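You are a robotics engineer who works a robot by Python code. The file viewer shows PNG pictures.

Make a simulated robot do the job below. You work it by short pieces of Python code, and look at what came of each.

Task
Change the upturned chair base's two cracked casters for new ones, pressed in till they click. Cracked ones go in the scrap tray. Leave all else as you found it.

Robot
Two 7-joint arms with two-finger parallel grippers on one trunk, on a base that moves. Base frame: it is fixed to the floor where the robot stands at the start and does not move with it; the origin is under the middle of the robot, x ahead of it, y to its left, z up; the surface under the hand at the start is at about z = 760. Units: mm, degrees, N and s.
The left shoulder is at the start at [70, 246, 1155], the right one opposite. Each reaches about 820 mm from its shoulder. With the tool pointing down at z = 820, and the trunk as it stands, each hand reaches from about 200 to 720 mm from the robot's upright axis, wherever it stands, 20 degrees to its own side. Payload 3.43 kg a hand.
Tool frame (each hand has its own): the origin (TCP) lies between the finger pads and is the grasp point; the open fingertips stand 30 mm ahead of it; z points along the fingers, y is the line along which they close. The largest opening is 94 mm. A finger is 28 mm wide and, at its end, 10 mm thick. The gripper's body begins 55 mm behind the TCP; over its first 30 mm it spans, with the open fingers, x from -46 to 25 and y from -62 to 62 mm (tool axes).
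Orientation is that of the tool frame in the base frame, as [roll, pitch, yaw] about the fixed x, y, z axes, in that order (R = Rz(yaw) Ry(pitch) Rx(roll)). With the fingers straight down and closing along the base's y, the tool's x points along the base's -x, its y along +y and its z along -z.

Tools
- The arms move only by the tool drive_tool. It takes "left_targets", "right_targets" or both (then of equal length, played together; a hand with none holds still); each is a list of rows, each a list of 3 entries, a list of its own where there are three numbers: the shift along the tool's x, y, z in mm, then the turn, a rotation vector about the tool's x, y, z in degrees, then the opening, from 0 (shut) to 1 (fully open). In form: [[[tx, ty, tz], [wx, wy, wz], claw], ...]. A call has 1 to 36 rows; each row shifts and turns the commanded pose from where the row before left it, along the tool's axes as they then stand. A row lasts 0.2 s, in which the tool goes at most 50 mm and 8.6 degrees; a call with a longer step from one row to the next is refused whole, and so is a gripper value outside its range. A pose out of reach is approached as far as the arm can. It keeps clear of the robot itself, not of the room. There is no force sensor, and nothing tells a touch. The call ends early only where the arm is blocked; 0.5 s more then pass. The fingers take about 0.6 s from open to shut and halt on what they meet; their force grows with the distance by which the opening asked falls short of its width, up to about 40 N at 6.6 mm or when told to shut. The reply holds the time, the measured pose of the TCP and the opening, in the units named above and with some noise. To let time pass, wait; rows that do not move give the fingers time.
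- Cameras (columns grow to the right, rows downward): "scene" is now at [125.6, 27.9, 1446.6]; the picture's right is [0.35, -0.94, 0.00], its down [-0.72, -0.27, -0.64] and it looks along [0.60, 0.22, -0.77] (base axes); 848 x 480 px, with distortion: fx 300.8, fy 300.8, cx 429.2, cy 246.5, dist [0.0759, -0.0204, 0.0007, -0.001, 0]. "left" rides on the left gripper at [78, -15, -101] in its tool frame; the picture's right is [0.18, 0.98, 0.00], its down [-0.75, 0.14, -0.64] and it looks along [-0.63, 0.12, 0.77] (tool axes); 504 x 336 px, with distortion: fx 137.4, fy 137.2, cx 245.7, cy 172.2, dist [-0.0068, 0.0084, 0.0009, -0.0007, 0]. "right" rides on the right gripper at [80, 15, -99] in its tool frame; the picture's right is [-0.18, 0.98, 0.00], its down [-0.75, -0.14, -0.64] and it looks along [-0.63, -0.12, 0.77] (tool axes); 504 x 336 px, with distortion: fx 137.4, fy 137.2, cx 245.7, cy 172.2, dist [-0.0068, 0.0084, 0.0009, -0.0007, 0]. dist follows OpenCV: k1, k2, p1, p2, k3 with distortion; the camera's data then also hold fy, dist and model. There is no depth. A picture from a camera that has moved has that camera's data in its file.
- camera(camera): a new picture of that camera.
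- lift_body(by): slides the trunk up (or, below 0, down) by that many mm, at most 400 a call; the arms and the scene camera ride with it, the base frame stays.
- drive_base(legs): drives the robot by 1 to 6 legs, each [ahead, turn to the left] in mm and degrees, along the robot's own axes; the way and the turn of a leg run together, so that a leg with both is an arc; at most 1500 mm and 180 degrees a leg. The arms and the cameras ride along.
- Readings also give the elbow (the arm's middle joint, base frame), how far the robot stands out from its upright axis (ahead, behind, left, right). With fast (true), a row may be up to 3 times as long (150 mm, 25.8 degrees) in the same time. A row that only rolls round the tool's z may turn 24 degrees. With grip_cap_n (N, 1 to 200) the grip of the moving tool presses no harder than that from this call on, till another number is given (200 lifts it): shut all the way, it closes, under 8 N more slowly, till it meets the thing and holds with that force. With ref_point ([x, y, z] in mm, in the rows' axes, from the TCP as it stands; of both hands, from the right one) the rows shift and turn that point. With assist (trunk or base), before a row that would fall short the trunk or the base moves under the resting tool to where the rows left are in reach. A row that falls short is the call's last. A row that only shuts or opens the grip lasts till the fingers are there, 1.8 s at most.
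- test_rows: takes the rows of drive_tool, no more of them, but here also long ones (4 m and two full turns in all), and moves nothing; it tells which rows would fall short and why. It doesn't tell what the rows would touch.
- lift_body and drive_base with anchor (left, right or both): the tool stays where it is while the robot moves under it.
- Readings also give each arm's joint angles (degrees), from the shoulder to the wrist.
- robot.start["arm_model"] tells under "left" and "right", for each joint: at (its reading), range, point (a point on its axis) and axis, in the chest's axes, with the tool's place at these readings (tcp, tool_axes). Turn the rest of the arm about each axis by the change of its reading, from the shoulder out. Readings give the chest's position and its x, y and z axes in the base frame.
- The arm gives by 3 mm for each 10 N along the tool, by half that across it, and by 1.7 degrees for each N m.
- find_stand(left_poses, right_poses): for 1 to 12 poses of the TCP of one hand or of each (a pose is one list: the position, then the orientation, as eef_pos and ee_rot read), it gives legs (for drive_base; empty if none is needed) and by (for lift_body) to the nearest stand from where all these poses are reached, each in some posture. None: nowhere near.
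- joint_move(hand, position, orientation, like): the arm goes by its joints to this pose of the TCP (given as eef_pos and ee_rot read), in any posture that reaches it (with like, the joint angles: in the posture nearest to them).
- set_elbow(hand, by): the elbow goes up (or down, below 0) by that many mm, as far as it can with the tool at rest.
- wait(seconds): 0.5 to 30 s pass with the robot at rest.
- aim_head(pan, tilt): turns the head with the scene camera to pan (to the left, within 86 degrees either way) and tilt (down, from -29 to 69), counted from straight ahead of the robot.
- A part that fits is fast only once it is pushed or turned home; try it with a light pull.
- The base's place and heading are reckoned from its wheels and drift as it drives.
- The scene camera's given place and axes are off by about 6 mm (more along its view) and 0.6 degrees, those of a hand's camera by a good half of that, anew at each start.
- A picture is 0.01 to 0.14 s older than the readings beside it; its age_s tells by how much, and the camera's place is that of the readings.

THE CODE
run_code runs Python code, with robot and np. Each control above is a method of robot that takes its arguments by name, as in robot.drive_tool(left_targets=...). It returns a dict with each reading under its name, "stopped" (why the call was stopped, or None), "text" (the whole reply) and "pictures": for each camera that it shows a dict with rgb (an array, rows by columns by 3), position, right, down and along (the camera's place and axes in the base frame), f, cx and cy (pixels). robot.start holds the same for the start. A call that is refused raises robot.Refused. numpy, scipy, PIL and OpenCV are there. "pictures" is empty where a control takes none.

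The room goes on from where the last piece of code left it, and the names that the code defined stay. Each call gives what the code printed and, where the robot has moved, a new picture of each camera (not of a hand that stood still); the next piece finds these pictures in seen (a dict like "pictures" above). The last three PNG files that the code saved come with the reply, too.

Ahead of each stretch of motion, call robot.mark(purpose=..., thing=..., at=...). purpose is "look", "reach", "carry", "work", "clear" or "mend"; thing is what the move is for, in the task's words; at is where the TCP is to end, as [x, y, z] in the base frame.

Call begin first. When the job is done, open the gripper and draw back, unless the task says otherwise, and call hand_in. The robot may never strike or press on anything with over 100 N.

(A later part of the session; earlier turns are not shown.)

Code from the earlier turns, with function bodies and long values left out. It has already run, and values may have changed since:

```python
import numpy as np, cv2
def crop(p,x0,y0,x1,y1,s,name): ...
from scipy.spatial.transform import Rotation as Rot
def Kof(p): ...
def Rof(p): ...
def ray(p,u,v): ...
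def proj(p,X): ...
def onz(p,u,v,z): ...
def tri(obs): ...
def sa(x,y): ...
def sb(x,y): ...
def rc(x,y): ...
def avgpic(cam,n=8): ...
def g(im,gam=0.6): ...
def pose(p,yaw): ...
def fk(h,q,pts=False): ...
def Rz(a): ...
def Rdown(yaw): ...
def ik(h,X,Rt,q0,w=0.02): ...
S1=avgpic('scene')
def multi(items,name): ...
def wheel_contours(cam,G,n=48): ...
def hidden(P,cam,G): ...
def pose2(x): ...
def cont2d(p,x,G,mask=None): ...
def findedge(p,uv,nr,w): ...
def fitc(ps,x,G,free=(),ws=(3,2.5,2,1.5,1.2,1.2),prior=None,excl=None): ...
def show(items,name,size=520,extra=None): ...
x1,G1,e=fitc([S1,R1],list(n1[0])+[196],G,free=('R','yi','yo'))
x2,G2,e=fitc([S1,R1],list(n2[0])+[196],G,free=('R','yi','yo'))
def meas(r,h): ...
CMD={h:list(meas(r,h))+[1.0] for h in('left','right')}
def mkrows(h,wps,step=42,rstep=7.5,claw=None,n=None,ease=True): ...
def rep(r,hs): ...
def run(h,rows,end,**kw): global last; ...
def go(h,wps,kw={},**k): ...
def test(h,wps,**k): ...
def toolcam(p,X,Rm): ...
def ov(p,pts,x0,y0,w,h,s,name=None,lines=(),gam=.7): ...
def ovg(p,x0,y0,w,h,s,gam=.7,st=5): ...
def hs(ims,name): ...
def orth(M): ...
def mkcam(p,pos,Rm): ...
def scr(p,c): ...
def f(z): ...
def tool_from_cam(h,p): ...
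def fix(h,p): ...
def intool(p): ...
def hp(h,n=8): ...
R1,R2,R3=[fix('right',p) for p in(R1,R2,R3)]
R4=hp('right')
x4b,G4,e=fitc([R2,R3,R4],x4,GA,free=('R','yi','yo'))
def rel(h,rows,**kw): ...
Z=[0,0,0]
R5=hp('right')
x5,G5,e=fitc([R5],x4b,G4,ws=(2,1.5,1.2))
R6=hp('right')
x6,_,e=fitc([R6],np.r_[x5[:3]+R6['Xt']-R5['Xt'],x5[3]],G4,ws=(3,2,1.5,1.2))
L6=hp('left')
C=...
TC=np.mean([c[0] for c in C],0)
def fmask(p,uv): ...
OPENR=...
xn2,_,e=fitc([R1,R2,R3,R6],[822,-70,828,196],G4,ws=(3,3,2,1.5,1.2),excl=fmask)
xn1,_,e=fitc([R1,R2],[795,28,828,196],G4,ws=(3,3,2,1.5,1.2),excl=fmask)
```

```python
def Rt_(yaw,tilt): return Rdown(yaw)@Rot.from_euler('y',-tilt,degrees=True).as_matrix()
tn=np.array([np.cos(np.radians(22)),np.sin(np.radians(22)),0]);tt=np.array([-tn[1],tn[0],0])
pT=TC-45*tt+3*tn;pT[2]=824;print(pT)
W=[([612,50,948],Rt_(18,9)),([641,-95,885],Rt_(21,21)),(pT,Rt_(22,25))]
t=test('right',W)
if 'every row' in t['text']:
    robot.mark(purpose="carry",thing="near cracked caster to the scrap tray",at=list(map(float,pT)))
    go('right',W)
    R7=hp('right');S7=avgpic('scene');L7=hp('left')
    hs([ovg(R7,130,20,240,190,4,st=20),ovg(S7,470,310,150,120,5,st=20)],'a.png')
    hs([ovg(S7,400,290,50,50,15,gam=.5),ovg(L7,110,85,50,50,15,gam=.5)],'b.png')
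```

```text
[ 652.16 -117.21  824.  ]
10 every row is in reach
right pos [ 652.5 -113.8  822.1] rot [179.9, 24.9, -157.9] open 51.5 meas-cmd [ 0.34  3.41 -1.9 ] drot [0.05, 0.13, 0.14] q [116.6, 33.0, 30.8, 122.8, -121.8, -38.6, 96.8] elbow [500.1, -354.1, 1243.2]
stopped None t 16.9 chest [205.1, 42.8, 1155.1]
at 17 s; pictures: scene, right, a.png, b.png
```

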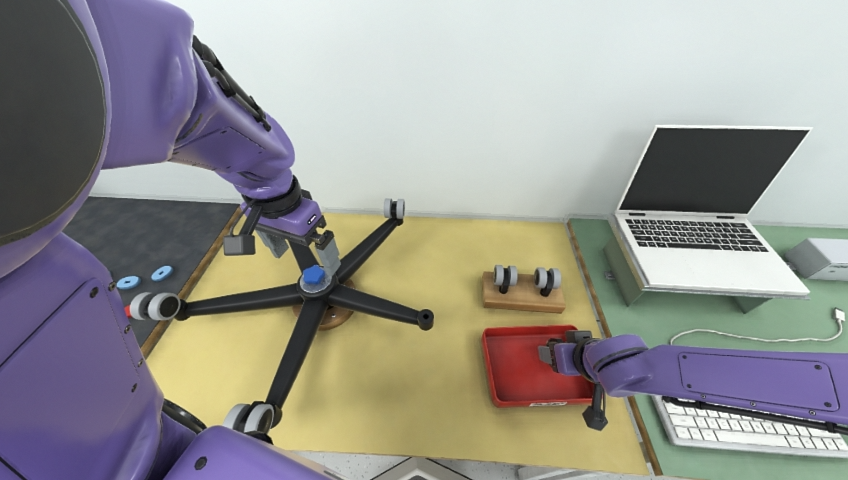

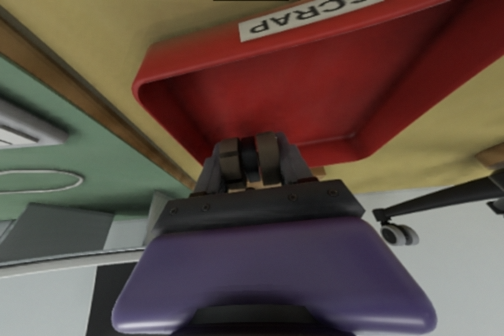

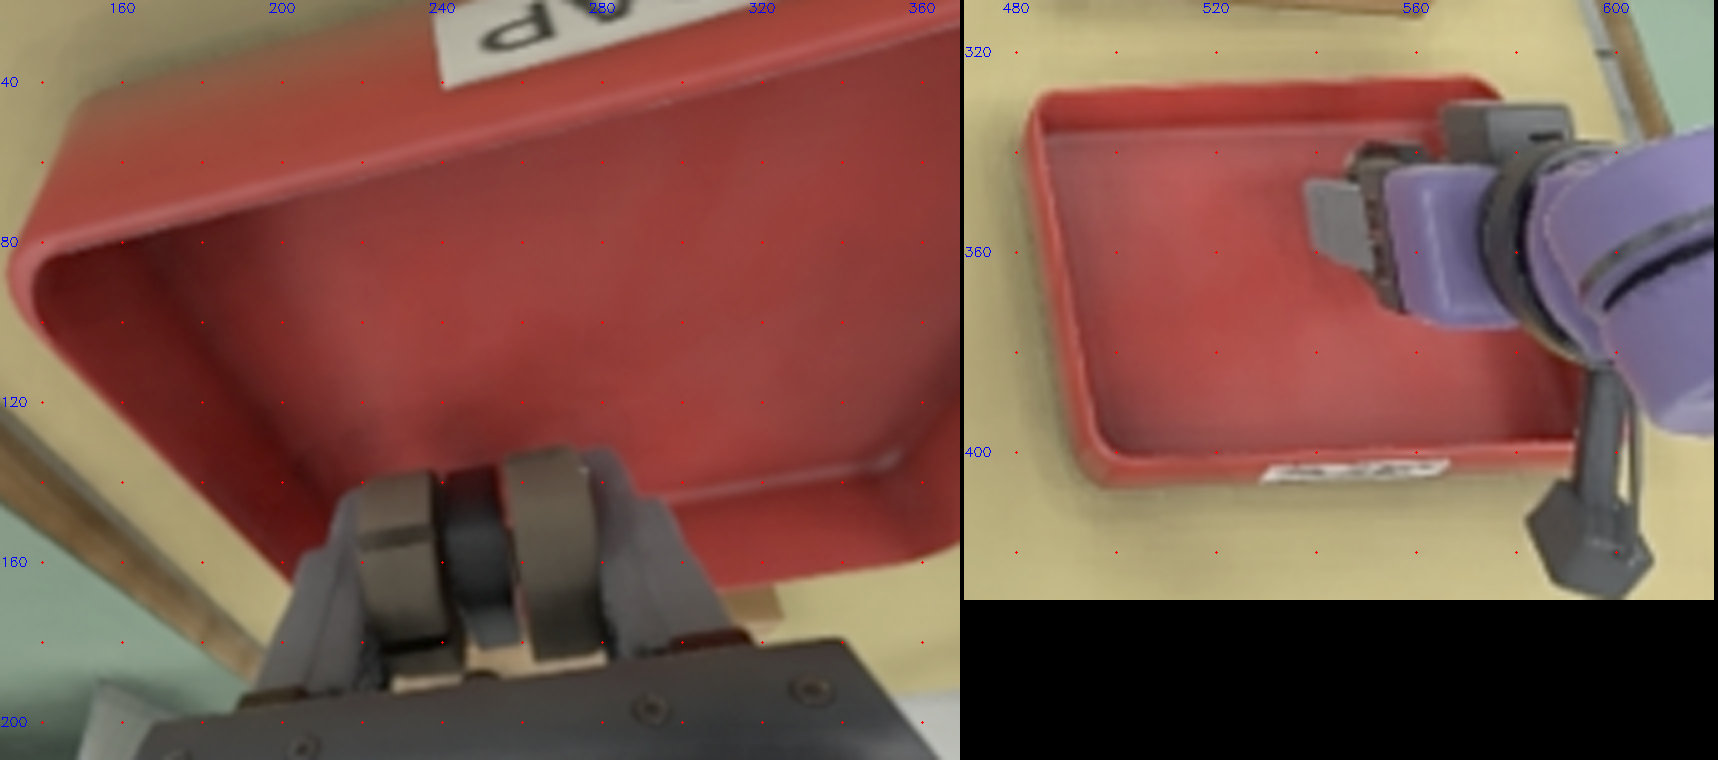

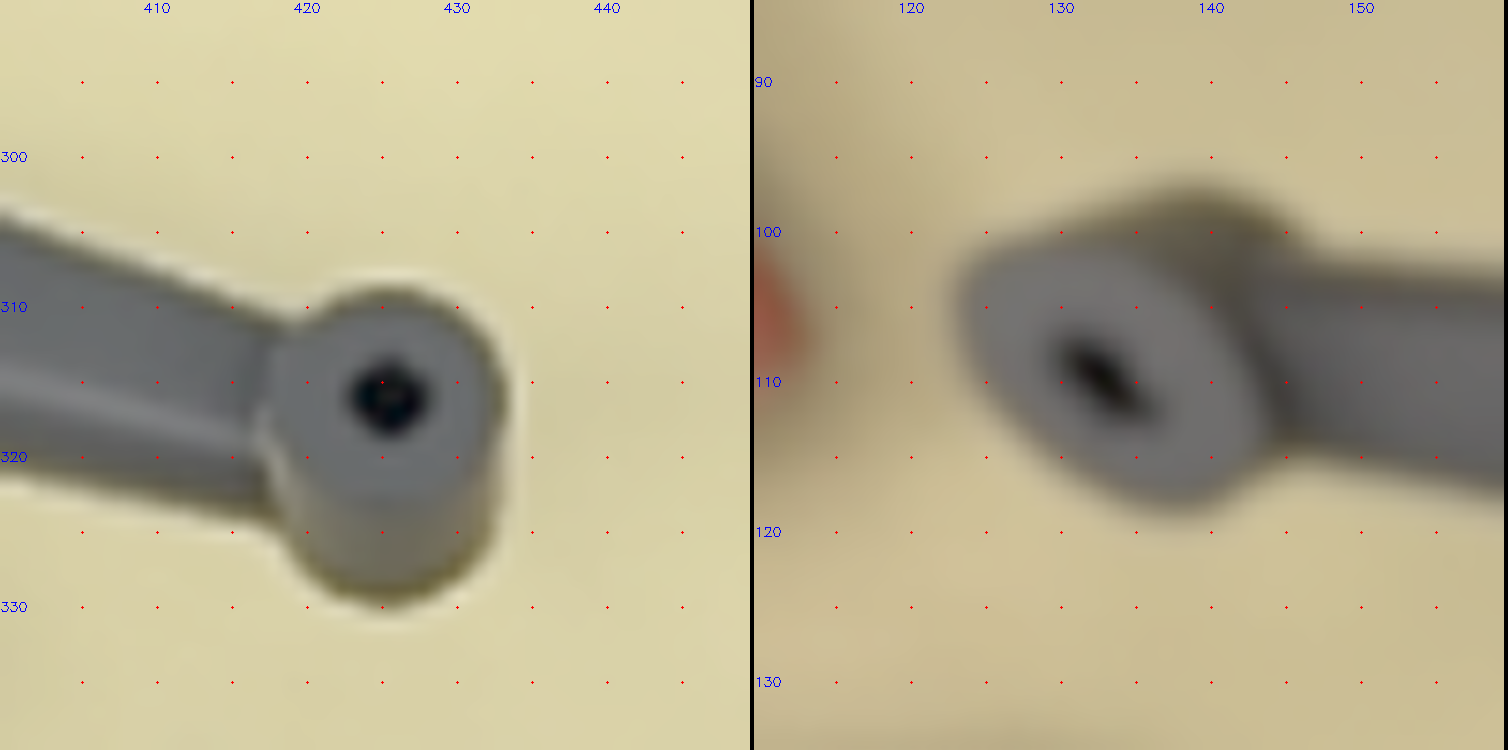

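```python
print(R7['Xt'])
c7=R7['Xt']+R7['Rt']@[.3,-.5,5]
pts=[c7]+[c7+R7['Rt']@[-18,0,z] for z in(40,50,60,66)]
print(np.array(pts))
ov(L7,pts,20,60,110,90,12,'a.png',gam=.6)
```

```text
[ 651.82 -113.62  821.13]
[[ 653.7  -113.38  816.46]
 [ 684.4  -100.83  787.75]
 [ 688.29  -99.23  778.68]
 [ 692.18  -97.63  769.61]
 [ 694.52  -96.67  764.17]]
at 17 s; pictures: a.png
```

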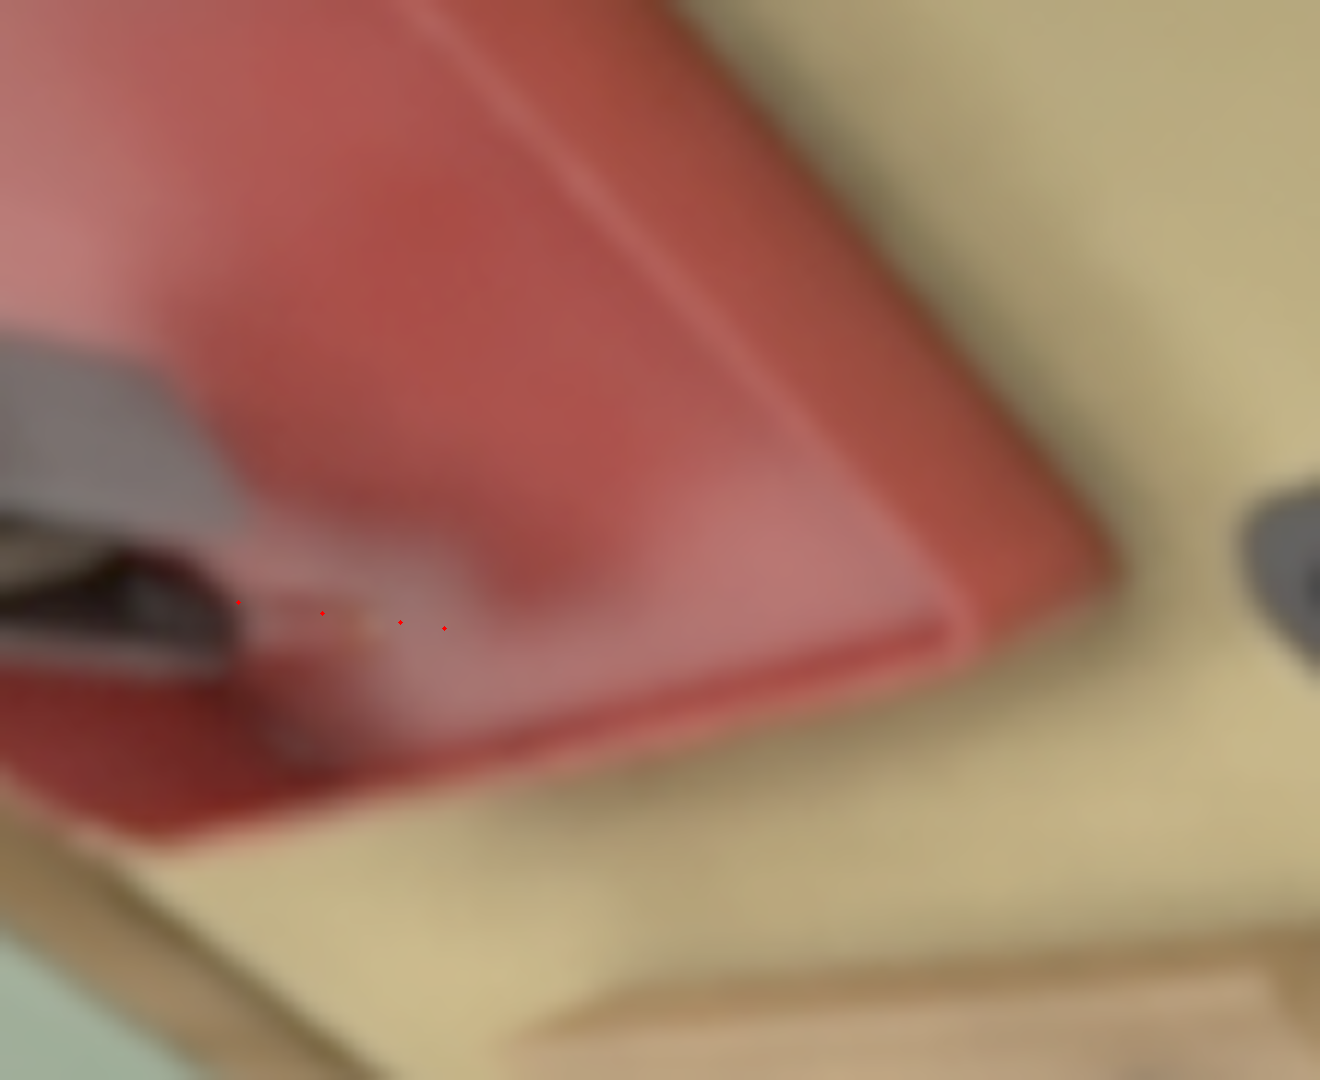

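```python
robot.mark(purpose="clear",thing="near cracked caster in the scrap tray",at=list(map(float,pT)))
rel('right',[[Z,Z,.8]])
robot.mark(purpose="reach",thing="right new caster in the block",at=[828,-69,830])
RN=Rdown(15.6)
go('right',[([672,-110,880],Rt_(20,17)),([790,-79,925],RN)],claw=.9)
R8=hp('right');print(R8['Xt'])
xx,_,e=fitc([R8],xn2,G4,ws=(3,3,2,1.5,1.2));print(xx,e)
xn2b,Gn,e=fitc([R1,R6,R8],xn2,G4,ws=(2,1.5,1.2),excl=fmask,free=('R','yi','yo'));print(xn2b,Gn,e)
show([(R8,xn2b,Gn)],'a.png',800)
```

```text
right pos [ 652.7 -113.6  822. ] rot [179.9, 24.9, -158.1] open 75.7 meas-cmd [ 0.54  3.61 -2.  ] drot [0.05, 0.13, -0.06] q [116.6, 32.9, 30.8, 122.7, -121.8, -38.7, 96.8] elbow [500.1, -354.1, 1243.2]
stopped None t 17.5 chest [205.2, 42.7, 1155.1]
right pos [788.8 -79.6 925.9] rot [179.9, -0.3, -164.4] open 85.0 meas-cmd [-1.2 -0.6  0.9] drot [0.02, 0.32, -0.0] q [113.6, 12.8, 44.3, 73.0, -31.1, -74.5, 44.6] elbow [538.8, -252.7, 1250.7]
stopped None t 19.7 chest [205.5, 44.0, 1156.0]
[787.6  -78.66 923.29]
[826.71 -69.39 822.57 195.9 ] 0.27995645137916597
[825.83 -69.57 825.56 194.21] {'R': np.float64(23.85624246284597), 'yi': np.float64(7.500946031866239), 'yo': np.float64(23.585028032611085), 'rh': 18.5, 'bv': 1.2} 0.38383502796909896
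at 20 s; pictures: scene, right, a.png
```

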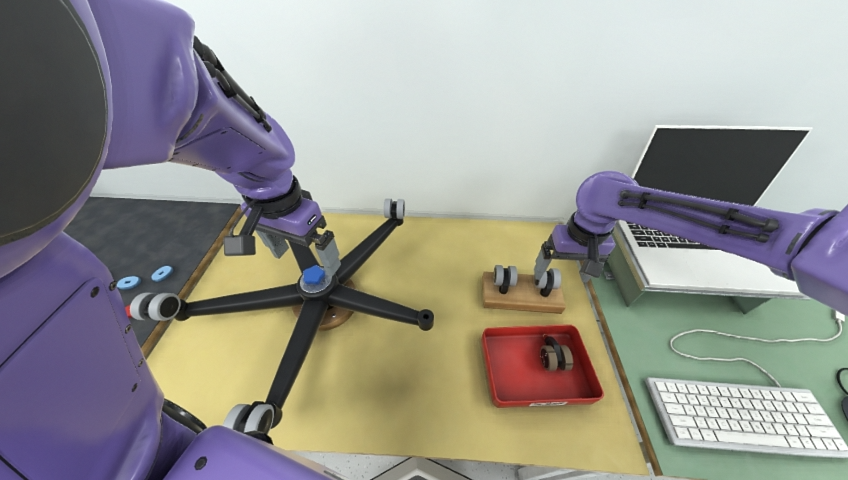

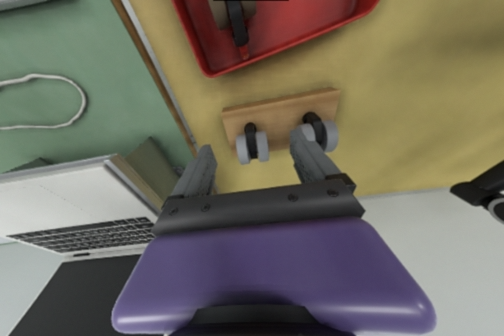

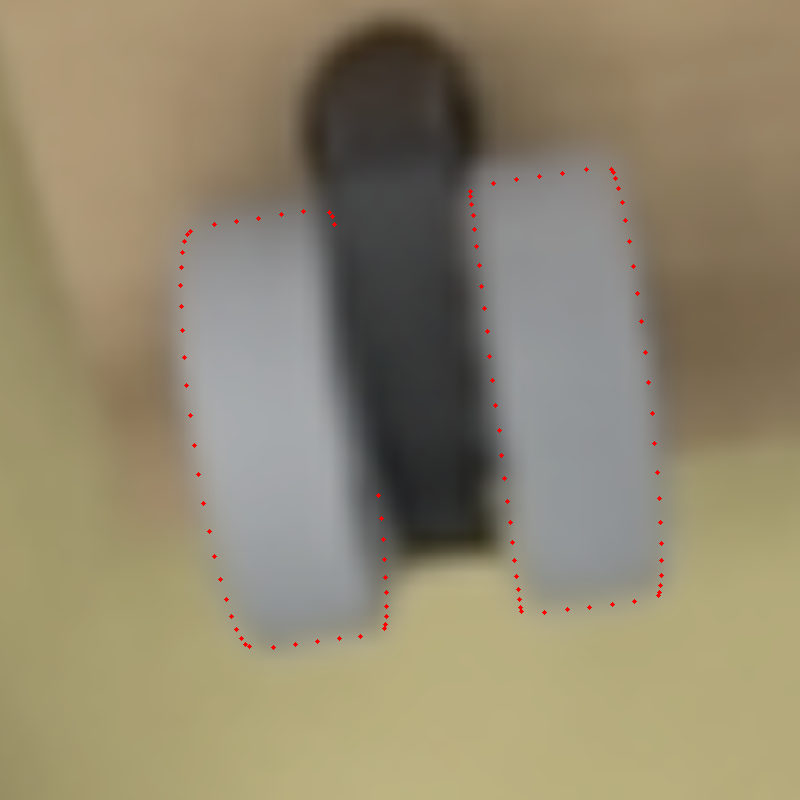

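```python
off=CMD['right'][0]-R8['Xt'];print(off)
cn=np.array([826.3,-69.5,824.])
tg=cn+RN@[6,0,-4]+[1.2,0,.5]
go('right',[(tg+RN@[5,0,-55],RN),(tg,RN)],step=35)
R9=hp('right');print(R9['Xt'],Rot.from_matrix(R9['Rt']).as_euler('xyz',degrees=True))
x9,_,e=fitc([R9],list(cn)+[195.5],G4,ws=(3,3,2,1.5,1.2));print(x9,e,'in tool',R9['Rt'].T@(x9[:3]-R9['Xt']))
x9b,Gn,e=fitc([R8,R9],x9,G4,ws=(2,1.5,1.2),free=('R','yi','yo'));print(x9b,Gn,e,'in tool',R9['Rt'].T@(x9b[:3]-R9['Xt']))
show([(R8,x9b,Gn),(R9,x9b,Gn)],'a.png',780)
```

```text
[ 2.4  -0.34  1.71]
right pos [821.8 -70.2 830.4] rot [179.9, -0.3, -164.4] open 85.0 meas-cmd [0.08 0.91 1.9 ] drot [0.02, 0.32, -0.0] q [96.6, 5.0, 44.5, 52.5, -33.5, -71.9, 37.6] elbow [560.0, -215.0, 1167.6]
stopped None t 21.2 chest [205.8, 44.4, 1154.8]
[821.89 -70.36 828.81] [ 179.88   -0.34 -164.39]
[826.86 -68.94 825.4  194.78] 0.2501373664771204 in tool [-5.19  0.03  3.37]
[825.84 -69.18 825.04 195.56] {'R': np.float64(23.633000654302577), 'yi': np.float64(7.844253183863129), 'yo': np.float64(23.95506674162586), 'rh': 18.5, 'bv': 1.2} 0.30431136826828487 in tool [-4.14  0.07  3.74]
at 21 s; pictures: scene, right, a.png
```

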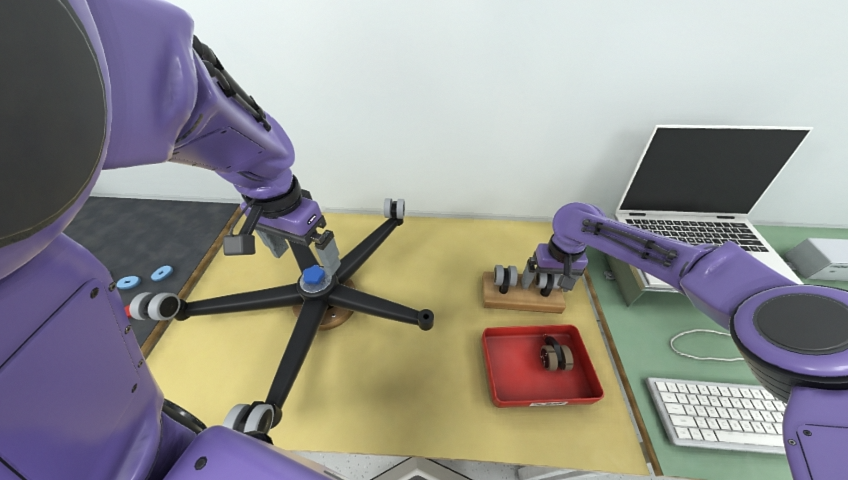

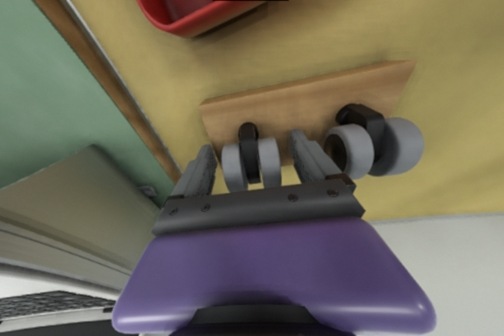

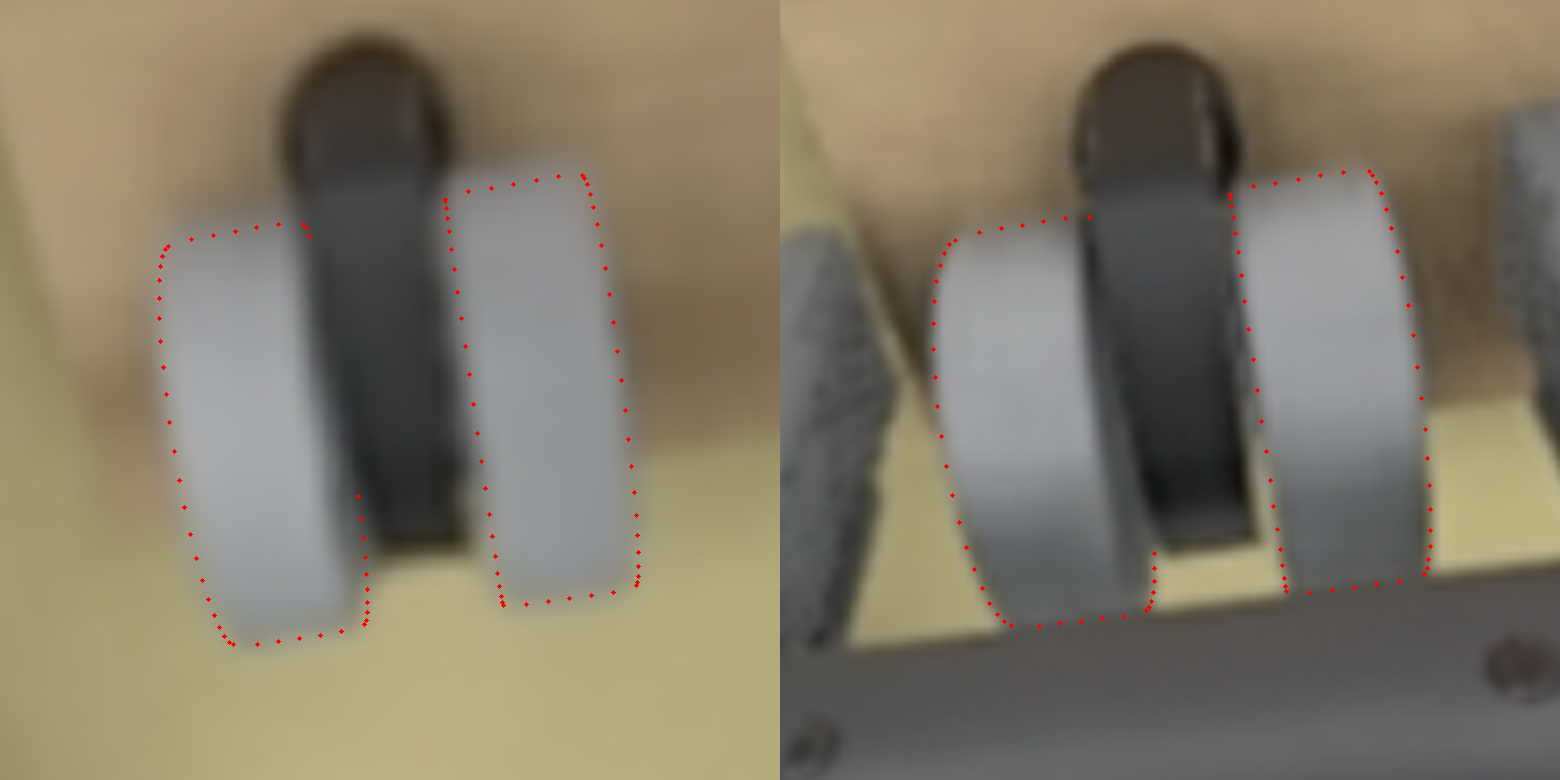

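```python
rel('right',[[Z,Z,0]])
R10=hp('right')
robot.mark(purpose="carry",thing="new caster to the near empty socket",at=[625,170,940])
rel('right',[[[0,0,-d],Z,0] for d in (5,10,15,25,15)])
R11=hp('right');S11=avgpic('scene');L11=hp('left')
for p in(R10,R11):
    x,_,e=fitc([p],np.r_[p['Xt']+p['Rt']@[-5,0,3.5],195.5],G4,ws=(3,2,1.5,1.2));print(p['Xt'],x,e,'in tool',p['Rt'].T@(x[:3]-p['Xt']))
hs([ovg(R10,215,105,70,90,10),ovg(R11,215,105,70,90,10)],'a.png')
hs([ovg(S11,480,230,130,90,7,st=10),ovg(L11,30,130,100,80,7,st=10)],'b.png')
```

```text
right pos [821.7 -70.4 830.1] rot [179.9, 0.0, -164.3] open 51.8 meas-cmd [-0.02  0.71  1.6 ] drot [0.1, 0.03, 0.1] q [96.7, 5.1, 44.3, 52.9, -33.7, -71.3, 37.6] elbow [559.5, -218.1, 1168.4]
stopped None t 22.2 chest [205.8, 44.4, 1154.8]
right pos [820.7 -70.6 897.6] rot [179.9, 0.0, -164.3] open 51.8 meas-cmd [-1.02  0.51 -0.9 ] drot [0.1, 0.03, 0.1] q [105.9, 7.4, 44.6, 59.1, -29.2, -76.3, 40.3] elbow [552.3, -226.7, 1213.6]
stopped None t 23.7 chest [205.9, 44.3, 1154.8]
[821.27 -70.93 828.3 ] [826.83 -69.85 825.15 194.8 ] 0.24149749411076316 in tool [-5.64 -0.46  3.14]
[820.6  -72.14 898.05] [826.03 -70.97 895.26 194.73] 0.23647593181450396 in tool [-5.56 -0.34  2.77]
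at 24 s; pictures: scene, right, a.png, b.png
```

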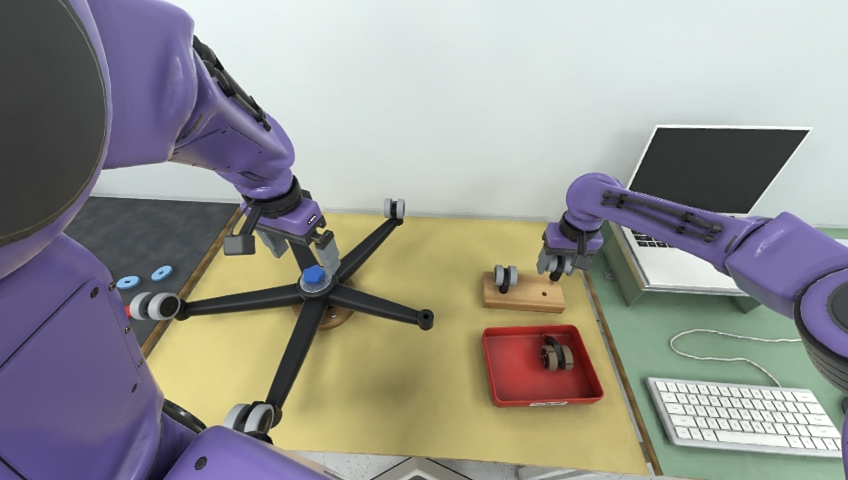

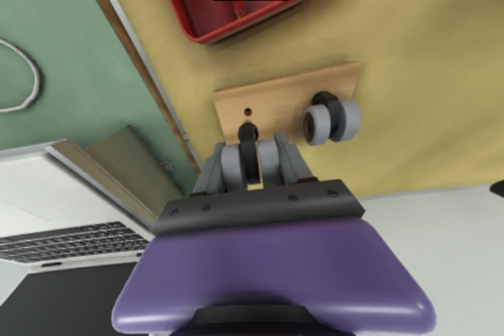

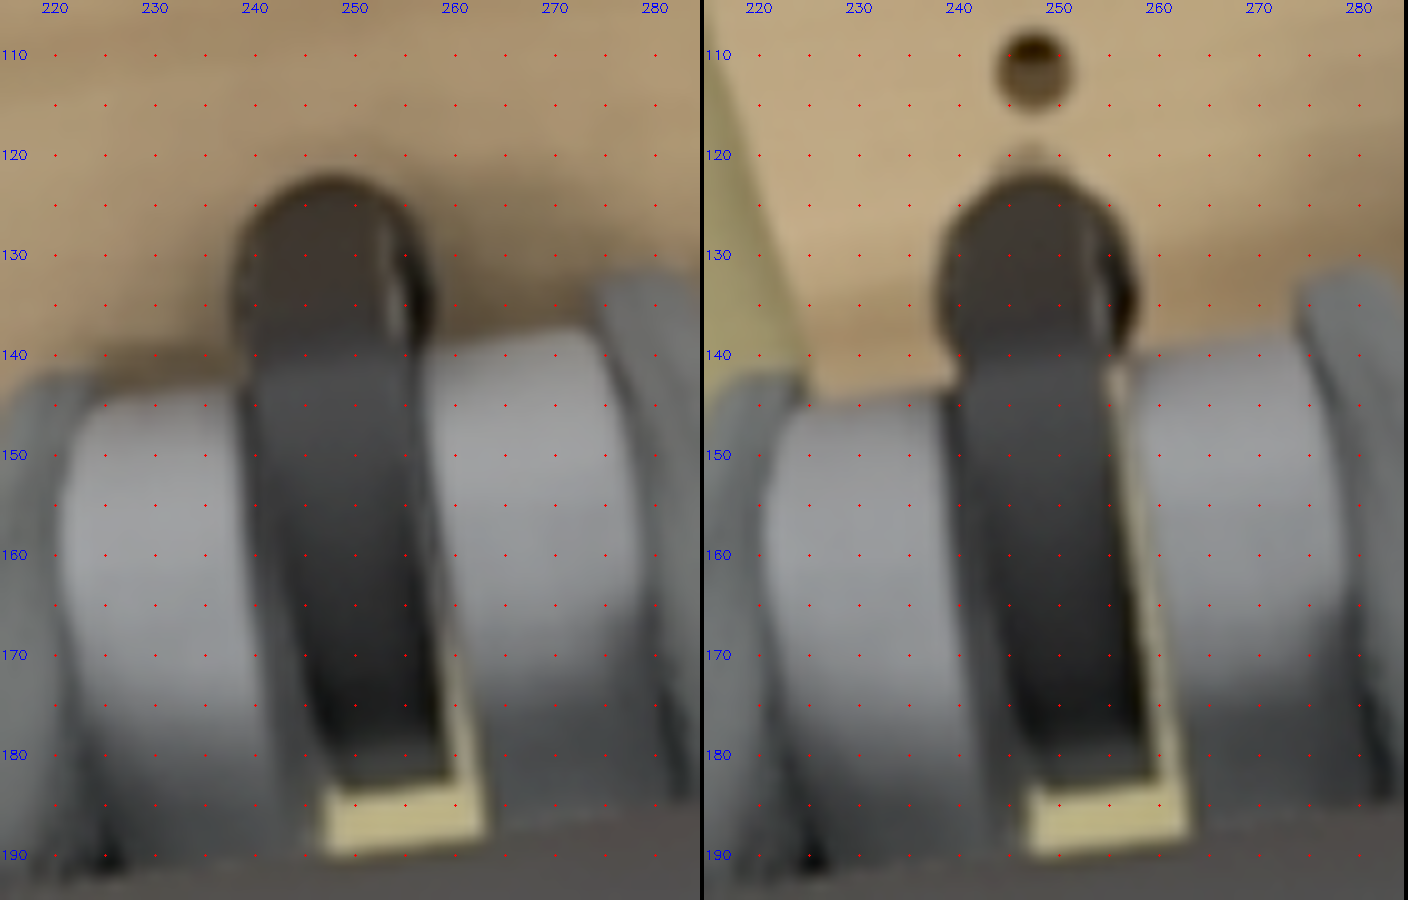

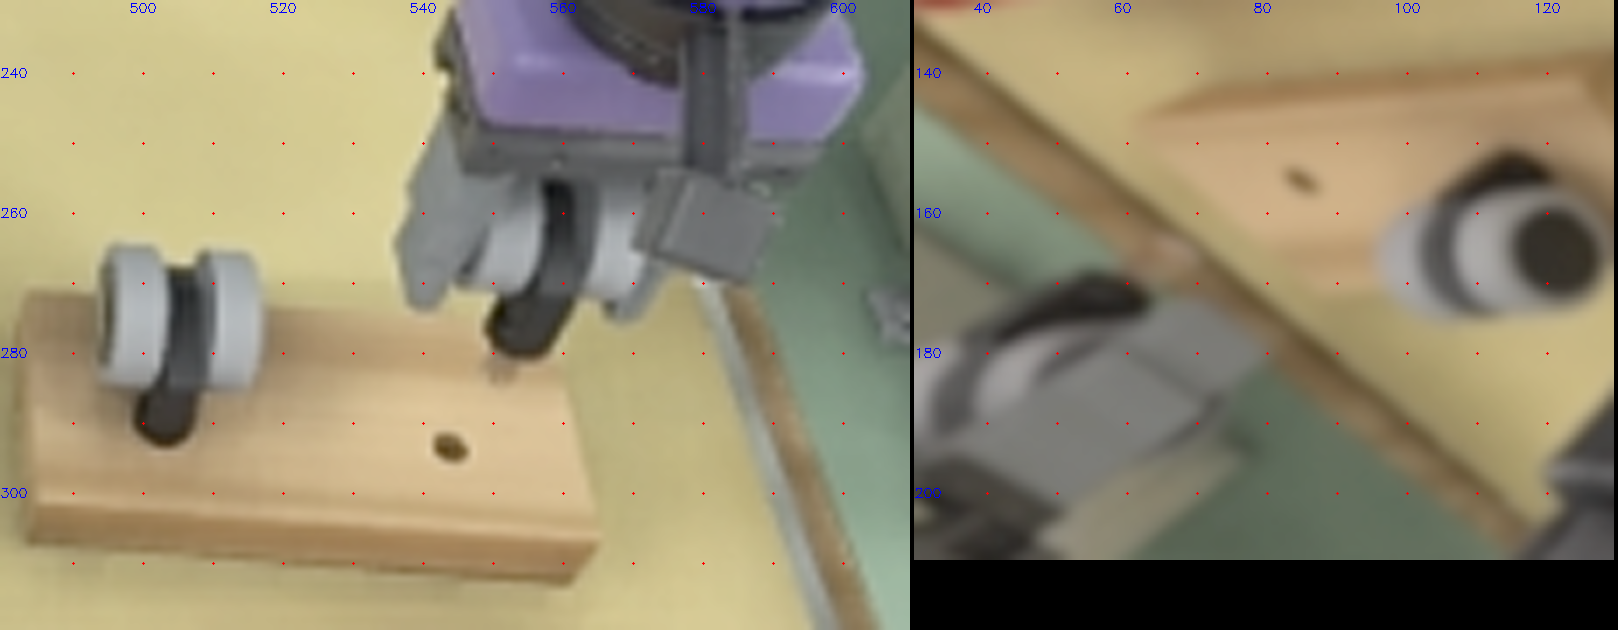

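```python
def blob(p,c,r=7):
    im=p['f32'].mean(2);u,v=c
    for _ in range(4):
        yy,xx=np.mgrid[int(v)-r-1:int(v)+r+3,int(u)-r-1:int(u)+r+3];w=im[yy,xx];d2=np.hypot(xx-u,yy-v)
        bg=np.median(w[(d2>r-1.5)&(d2<r)]);mn=np.percentile(w[d2<r*.4],70)
        d=np.clip((bg-w)/(bg-mn),0,1)*(d2<r-1);d[d<.12]=0;u,v=(d*xx).sum()/d.sum(),(d*yy).sum()/d.sum()
    return float(u),float(v),float(np.sqrt(d.sum()/np.pi))
hb=blob(R11,(247.5,111.7),6);print(hb)
hs([ovg(R8,215,80,135,80,6),ovg(R11,205,55,165,100,5,st=10)],'a.png')
hs([ovg(R9,190,50,240,120,6,st=10)],'b.png')
hl=blob(L11,(84.8,155.4),5);print(hl)
print('hole R+L',tri([(R11,*hb[:2]),(L11,*hl[:2])]))
for z in (783,786,789): 
    H=onz(R11,*hb[:2],z);print(z,H,R10['Rt'].T@(H-R10['Xt']),'dia',2*hb[2]/137.3*((H-R11['position'])@R11['along']))
for z in (863,866,869): 
    H=onz(L7,132.8,109.9,z);print(z,H,'rel old wheel centre',R5['Rt'].T@(H-x5[:3]))
```

```text
(247.5309323068106, 111.55101738699416, 3.9639594554901123)
(84.8604250293302, 155.29402092277843, 2.585983991622925)
hole R+L (array([805.61, -75.6 , 788.46]), [1.0, 1.0])
783 [806.21 -75.78 783.  ] [15.78 -0.76 45.31] dia 12.028914429300565
786 [805.37 -75.9  786.  ] [16.62 -0.64 42.31] dia 11.864311437473907
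789 [804.53 -76.02 789.  ] [17.47 -0.52 39.31] dia 11.699708445647245
863 [617.05 162.04 863.  ] rel old wheel centre [-22.21  -5.15  42.84]
866 [615.85 164.2  866.  ] rel old wheel centre [-21.67  -2.74  39.84]
869 [614.65 166.36 869.  ] rel old wheel centre [-21.14  -0.33  36.84]
at 24 s; pictures: a.png, b.png
```

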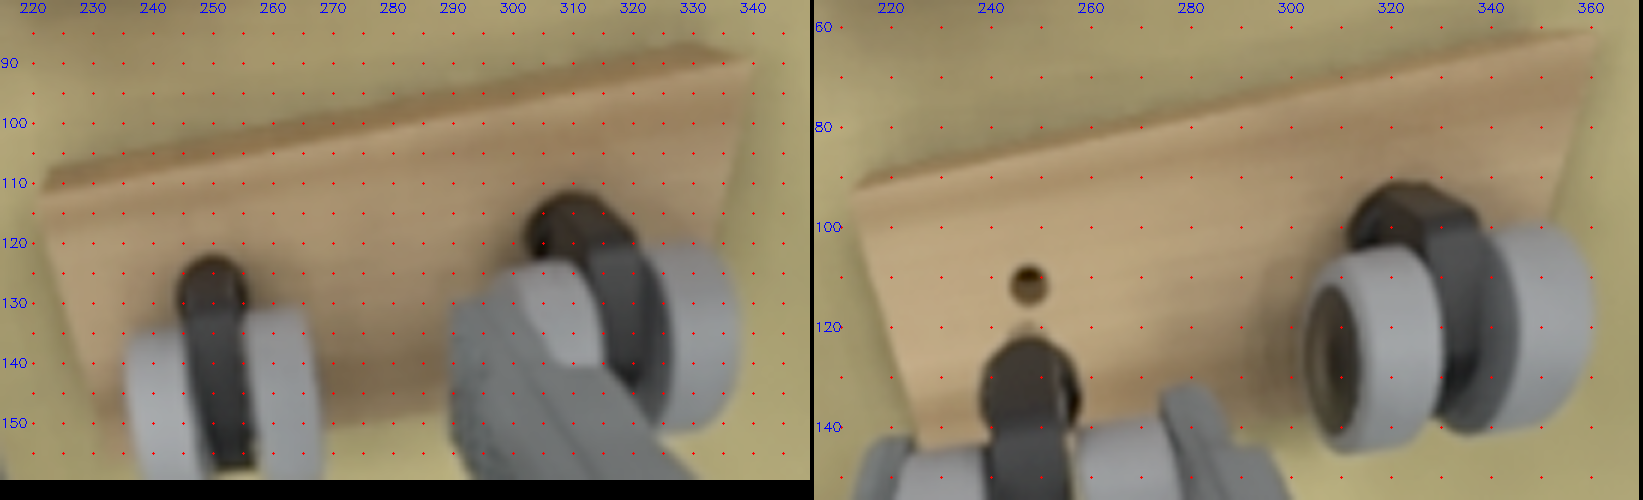

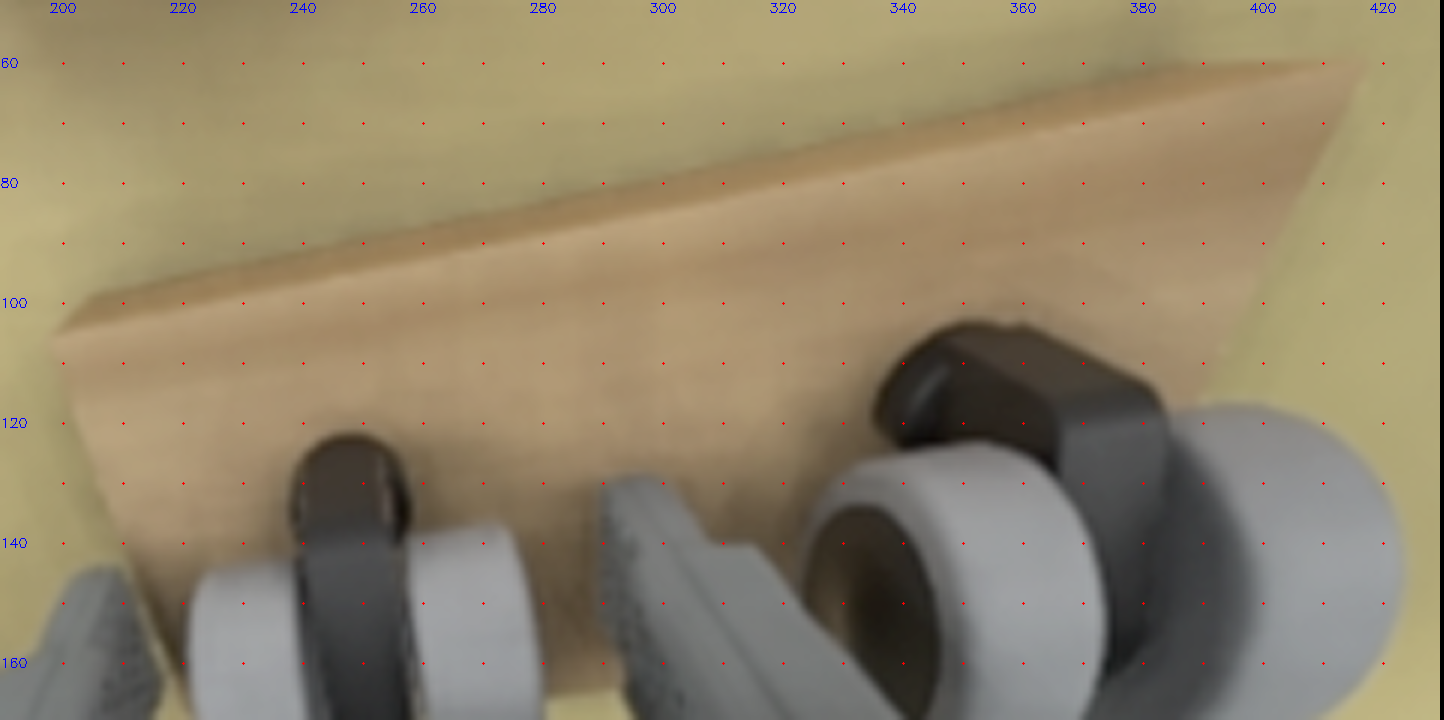

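```python
print(tri([(R8,221,112),(R11,212,92.5),(R9,197.5,106)]),tri([(R8,340.5,89.5),(R11,361.5,61),(R9,417.5,59.3)]))
SA=np.array([614.8,166.3,868.])
st=np.array([17,-.5,40.5])
RI=Rdown(16)
pH=SA-RI@st+[0,0,62];print(pH)
W=[([790,-35,945],RN),([700,105,975],RI),(pH+[0,0,8],RI)]
t=test('right',W)
```

```text
(array([ 784.54, -126.36,  787.96]), [1.3, 0.5, 1.3]) (array([734.64,  55.8 , 787.24]), [0.7, 0.2, 0.5])
[631.   171.47 970.5 ]
9 every row is in reach
at 24 s; pictures: scene
```

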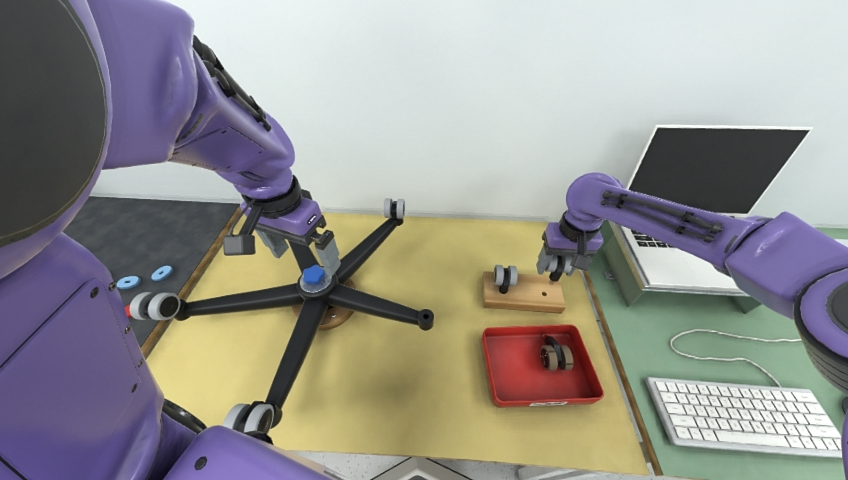

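```python
go('right',[([795,-42,942],RN),([690,115,965],RI)])
R12=hp('right');L12=hp('left');S12=avgpic('scene')
go('right',[([645,160,962],RI),(SA-RI@st+[1,0,46],RI)],step=30)
R13=hp('right');L13=hp('left');S13=avgpic('scene')
print(R13['Xt'],Rot.from_matrix(R13['Rt']).as_euler('xyz',degrees=True))
u=proj(R12,SA)[0];print(u,proj(R13,SA))
hs([ovg(R12,int(u[0])-25,int(u[1])-25,50,50,15,gam=.5),ovg(R13,223,95,50,50,15,gam=.5)],'a.png')
hs([ovg(L13,85,85,70,55,13,gam=.5),ovg(S13,400,285,50,50,14,gam=.5)],'b.png')
hs([ovg(L12,60,100,100,75,9,gam=.6),ovg(S12,425,250,70,70,9,gam=.6)],'c.png')
```

```text
right pos [685.2 116.  964.4] rot [180.0, 0.2, -163.9] open 51.8 meas-cmd [-4.8  1.  -0.6] drot [0.06, -0.19, 0.1] q [121.5, -8.4, 52.4, 77.2, -24.1, -74.4, 66.5] elbow [520.9, -145.4, 1288.5]
stopped None t 25.6 chest [206.0, 44.1, 1155.1]
right pos [630.6 174.2 955.1] rot [-179.9, 0.2, -163.9] open 51.8 meas-cmd [-1.4   2.73  0.6 ] drot [-0.04, -0.22, 0.1] q [123.1, -16.6, 55.4, 78.0, -23.5, -71.9, 73.9] elbow [506.0, -104.2, 1287.6]
stopped None t 26.9 chest [204.9, 45.5, 1154.2]
[630.23 173.85 954.55] [-179.93    0.03 -163.92]
[298.62  71.41] [[245.33 116.52]]
at 27 s; pictures: scene, right, a.png, b.png, c.png
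```

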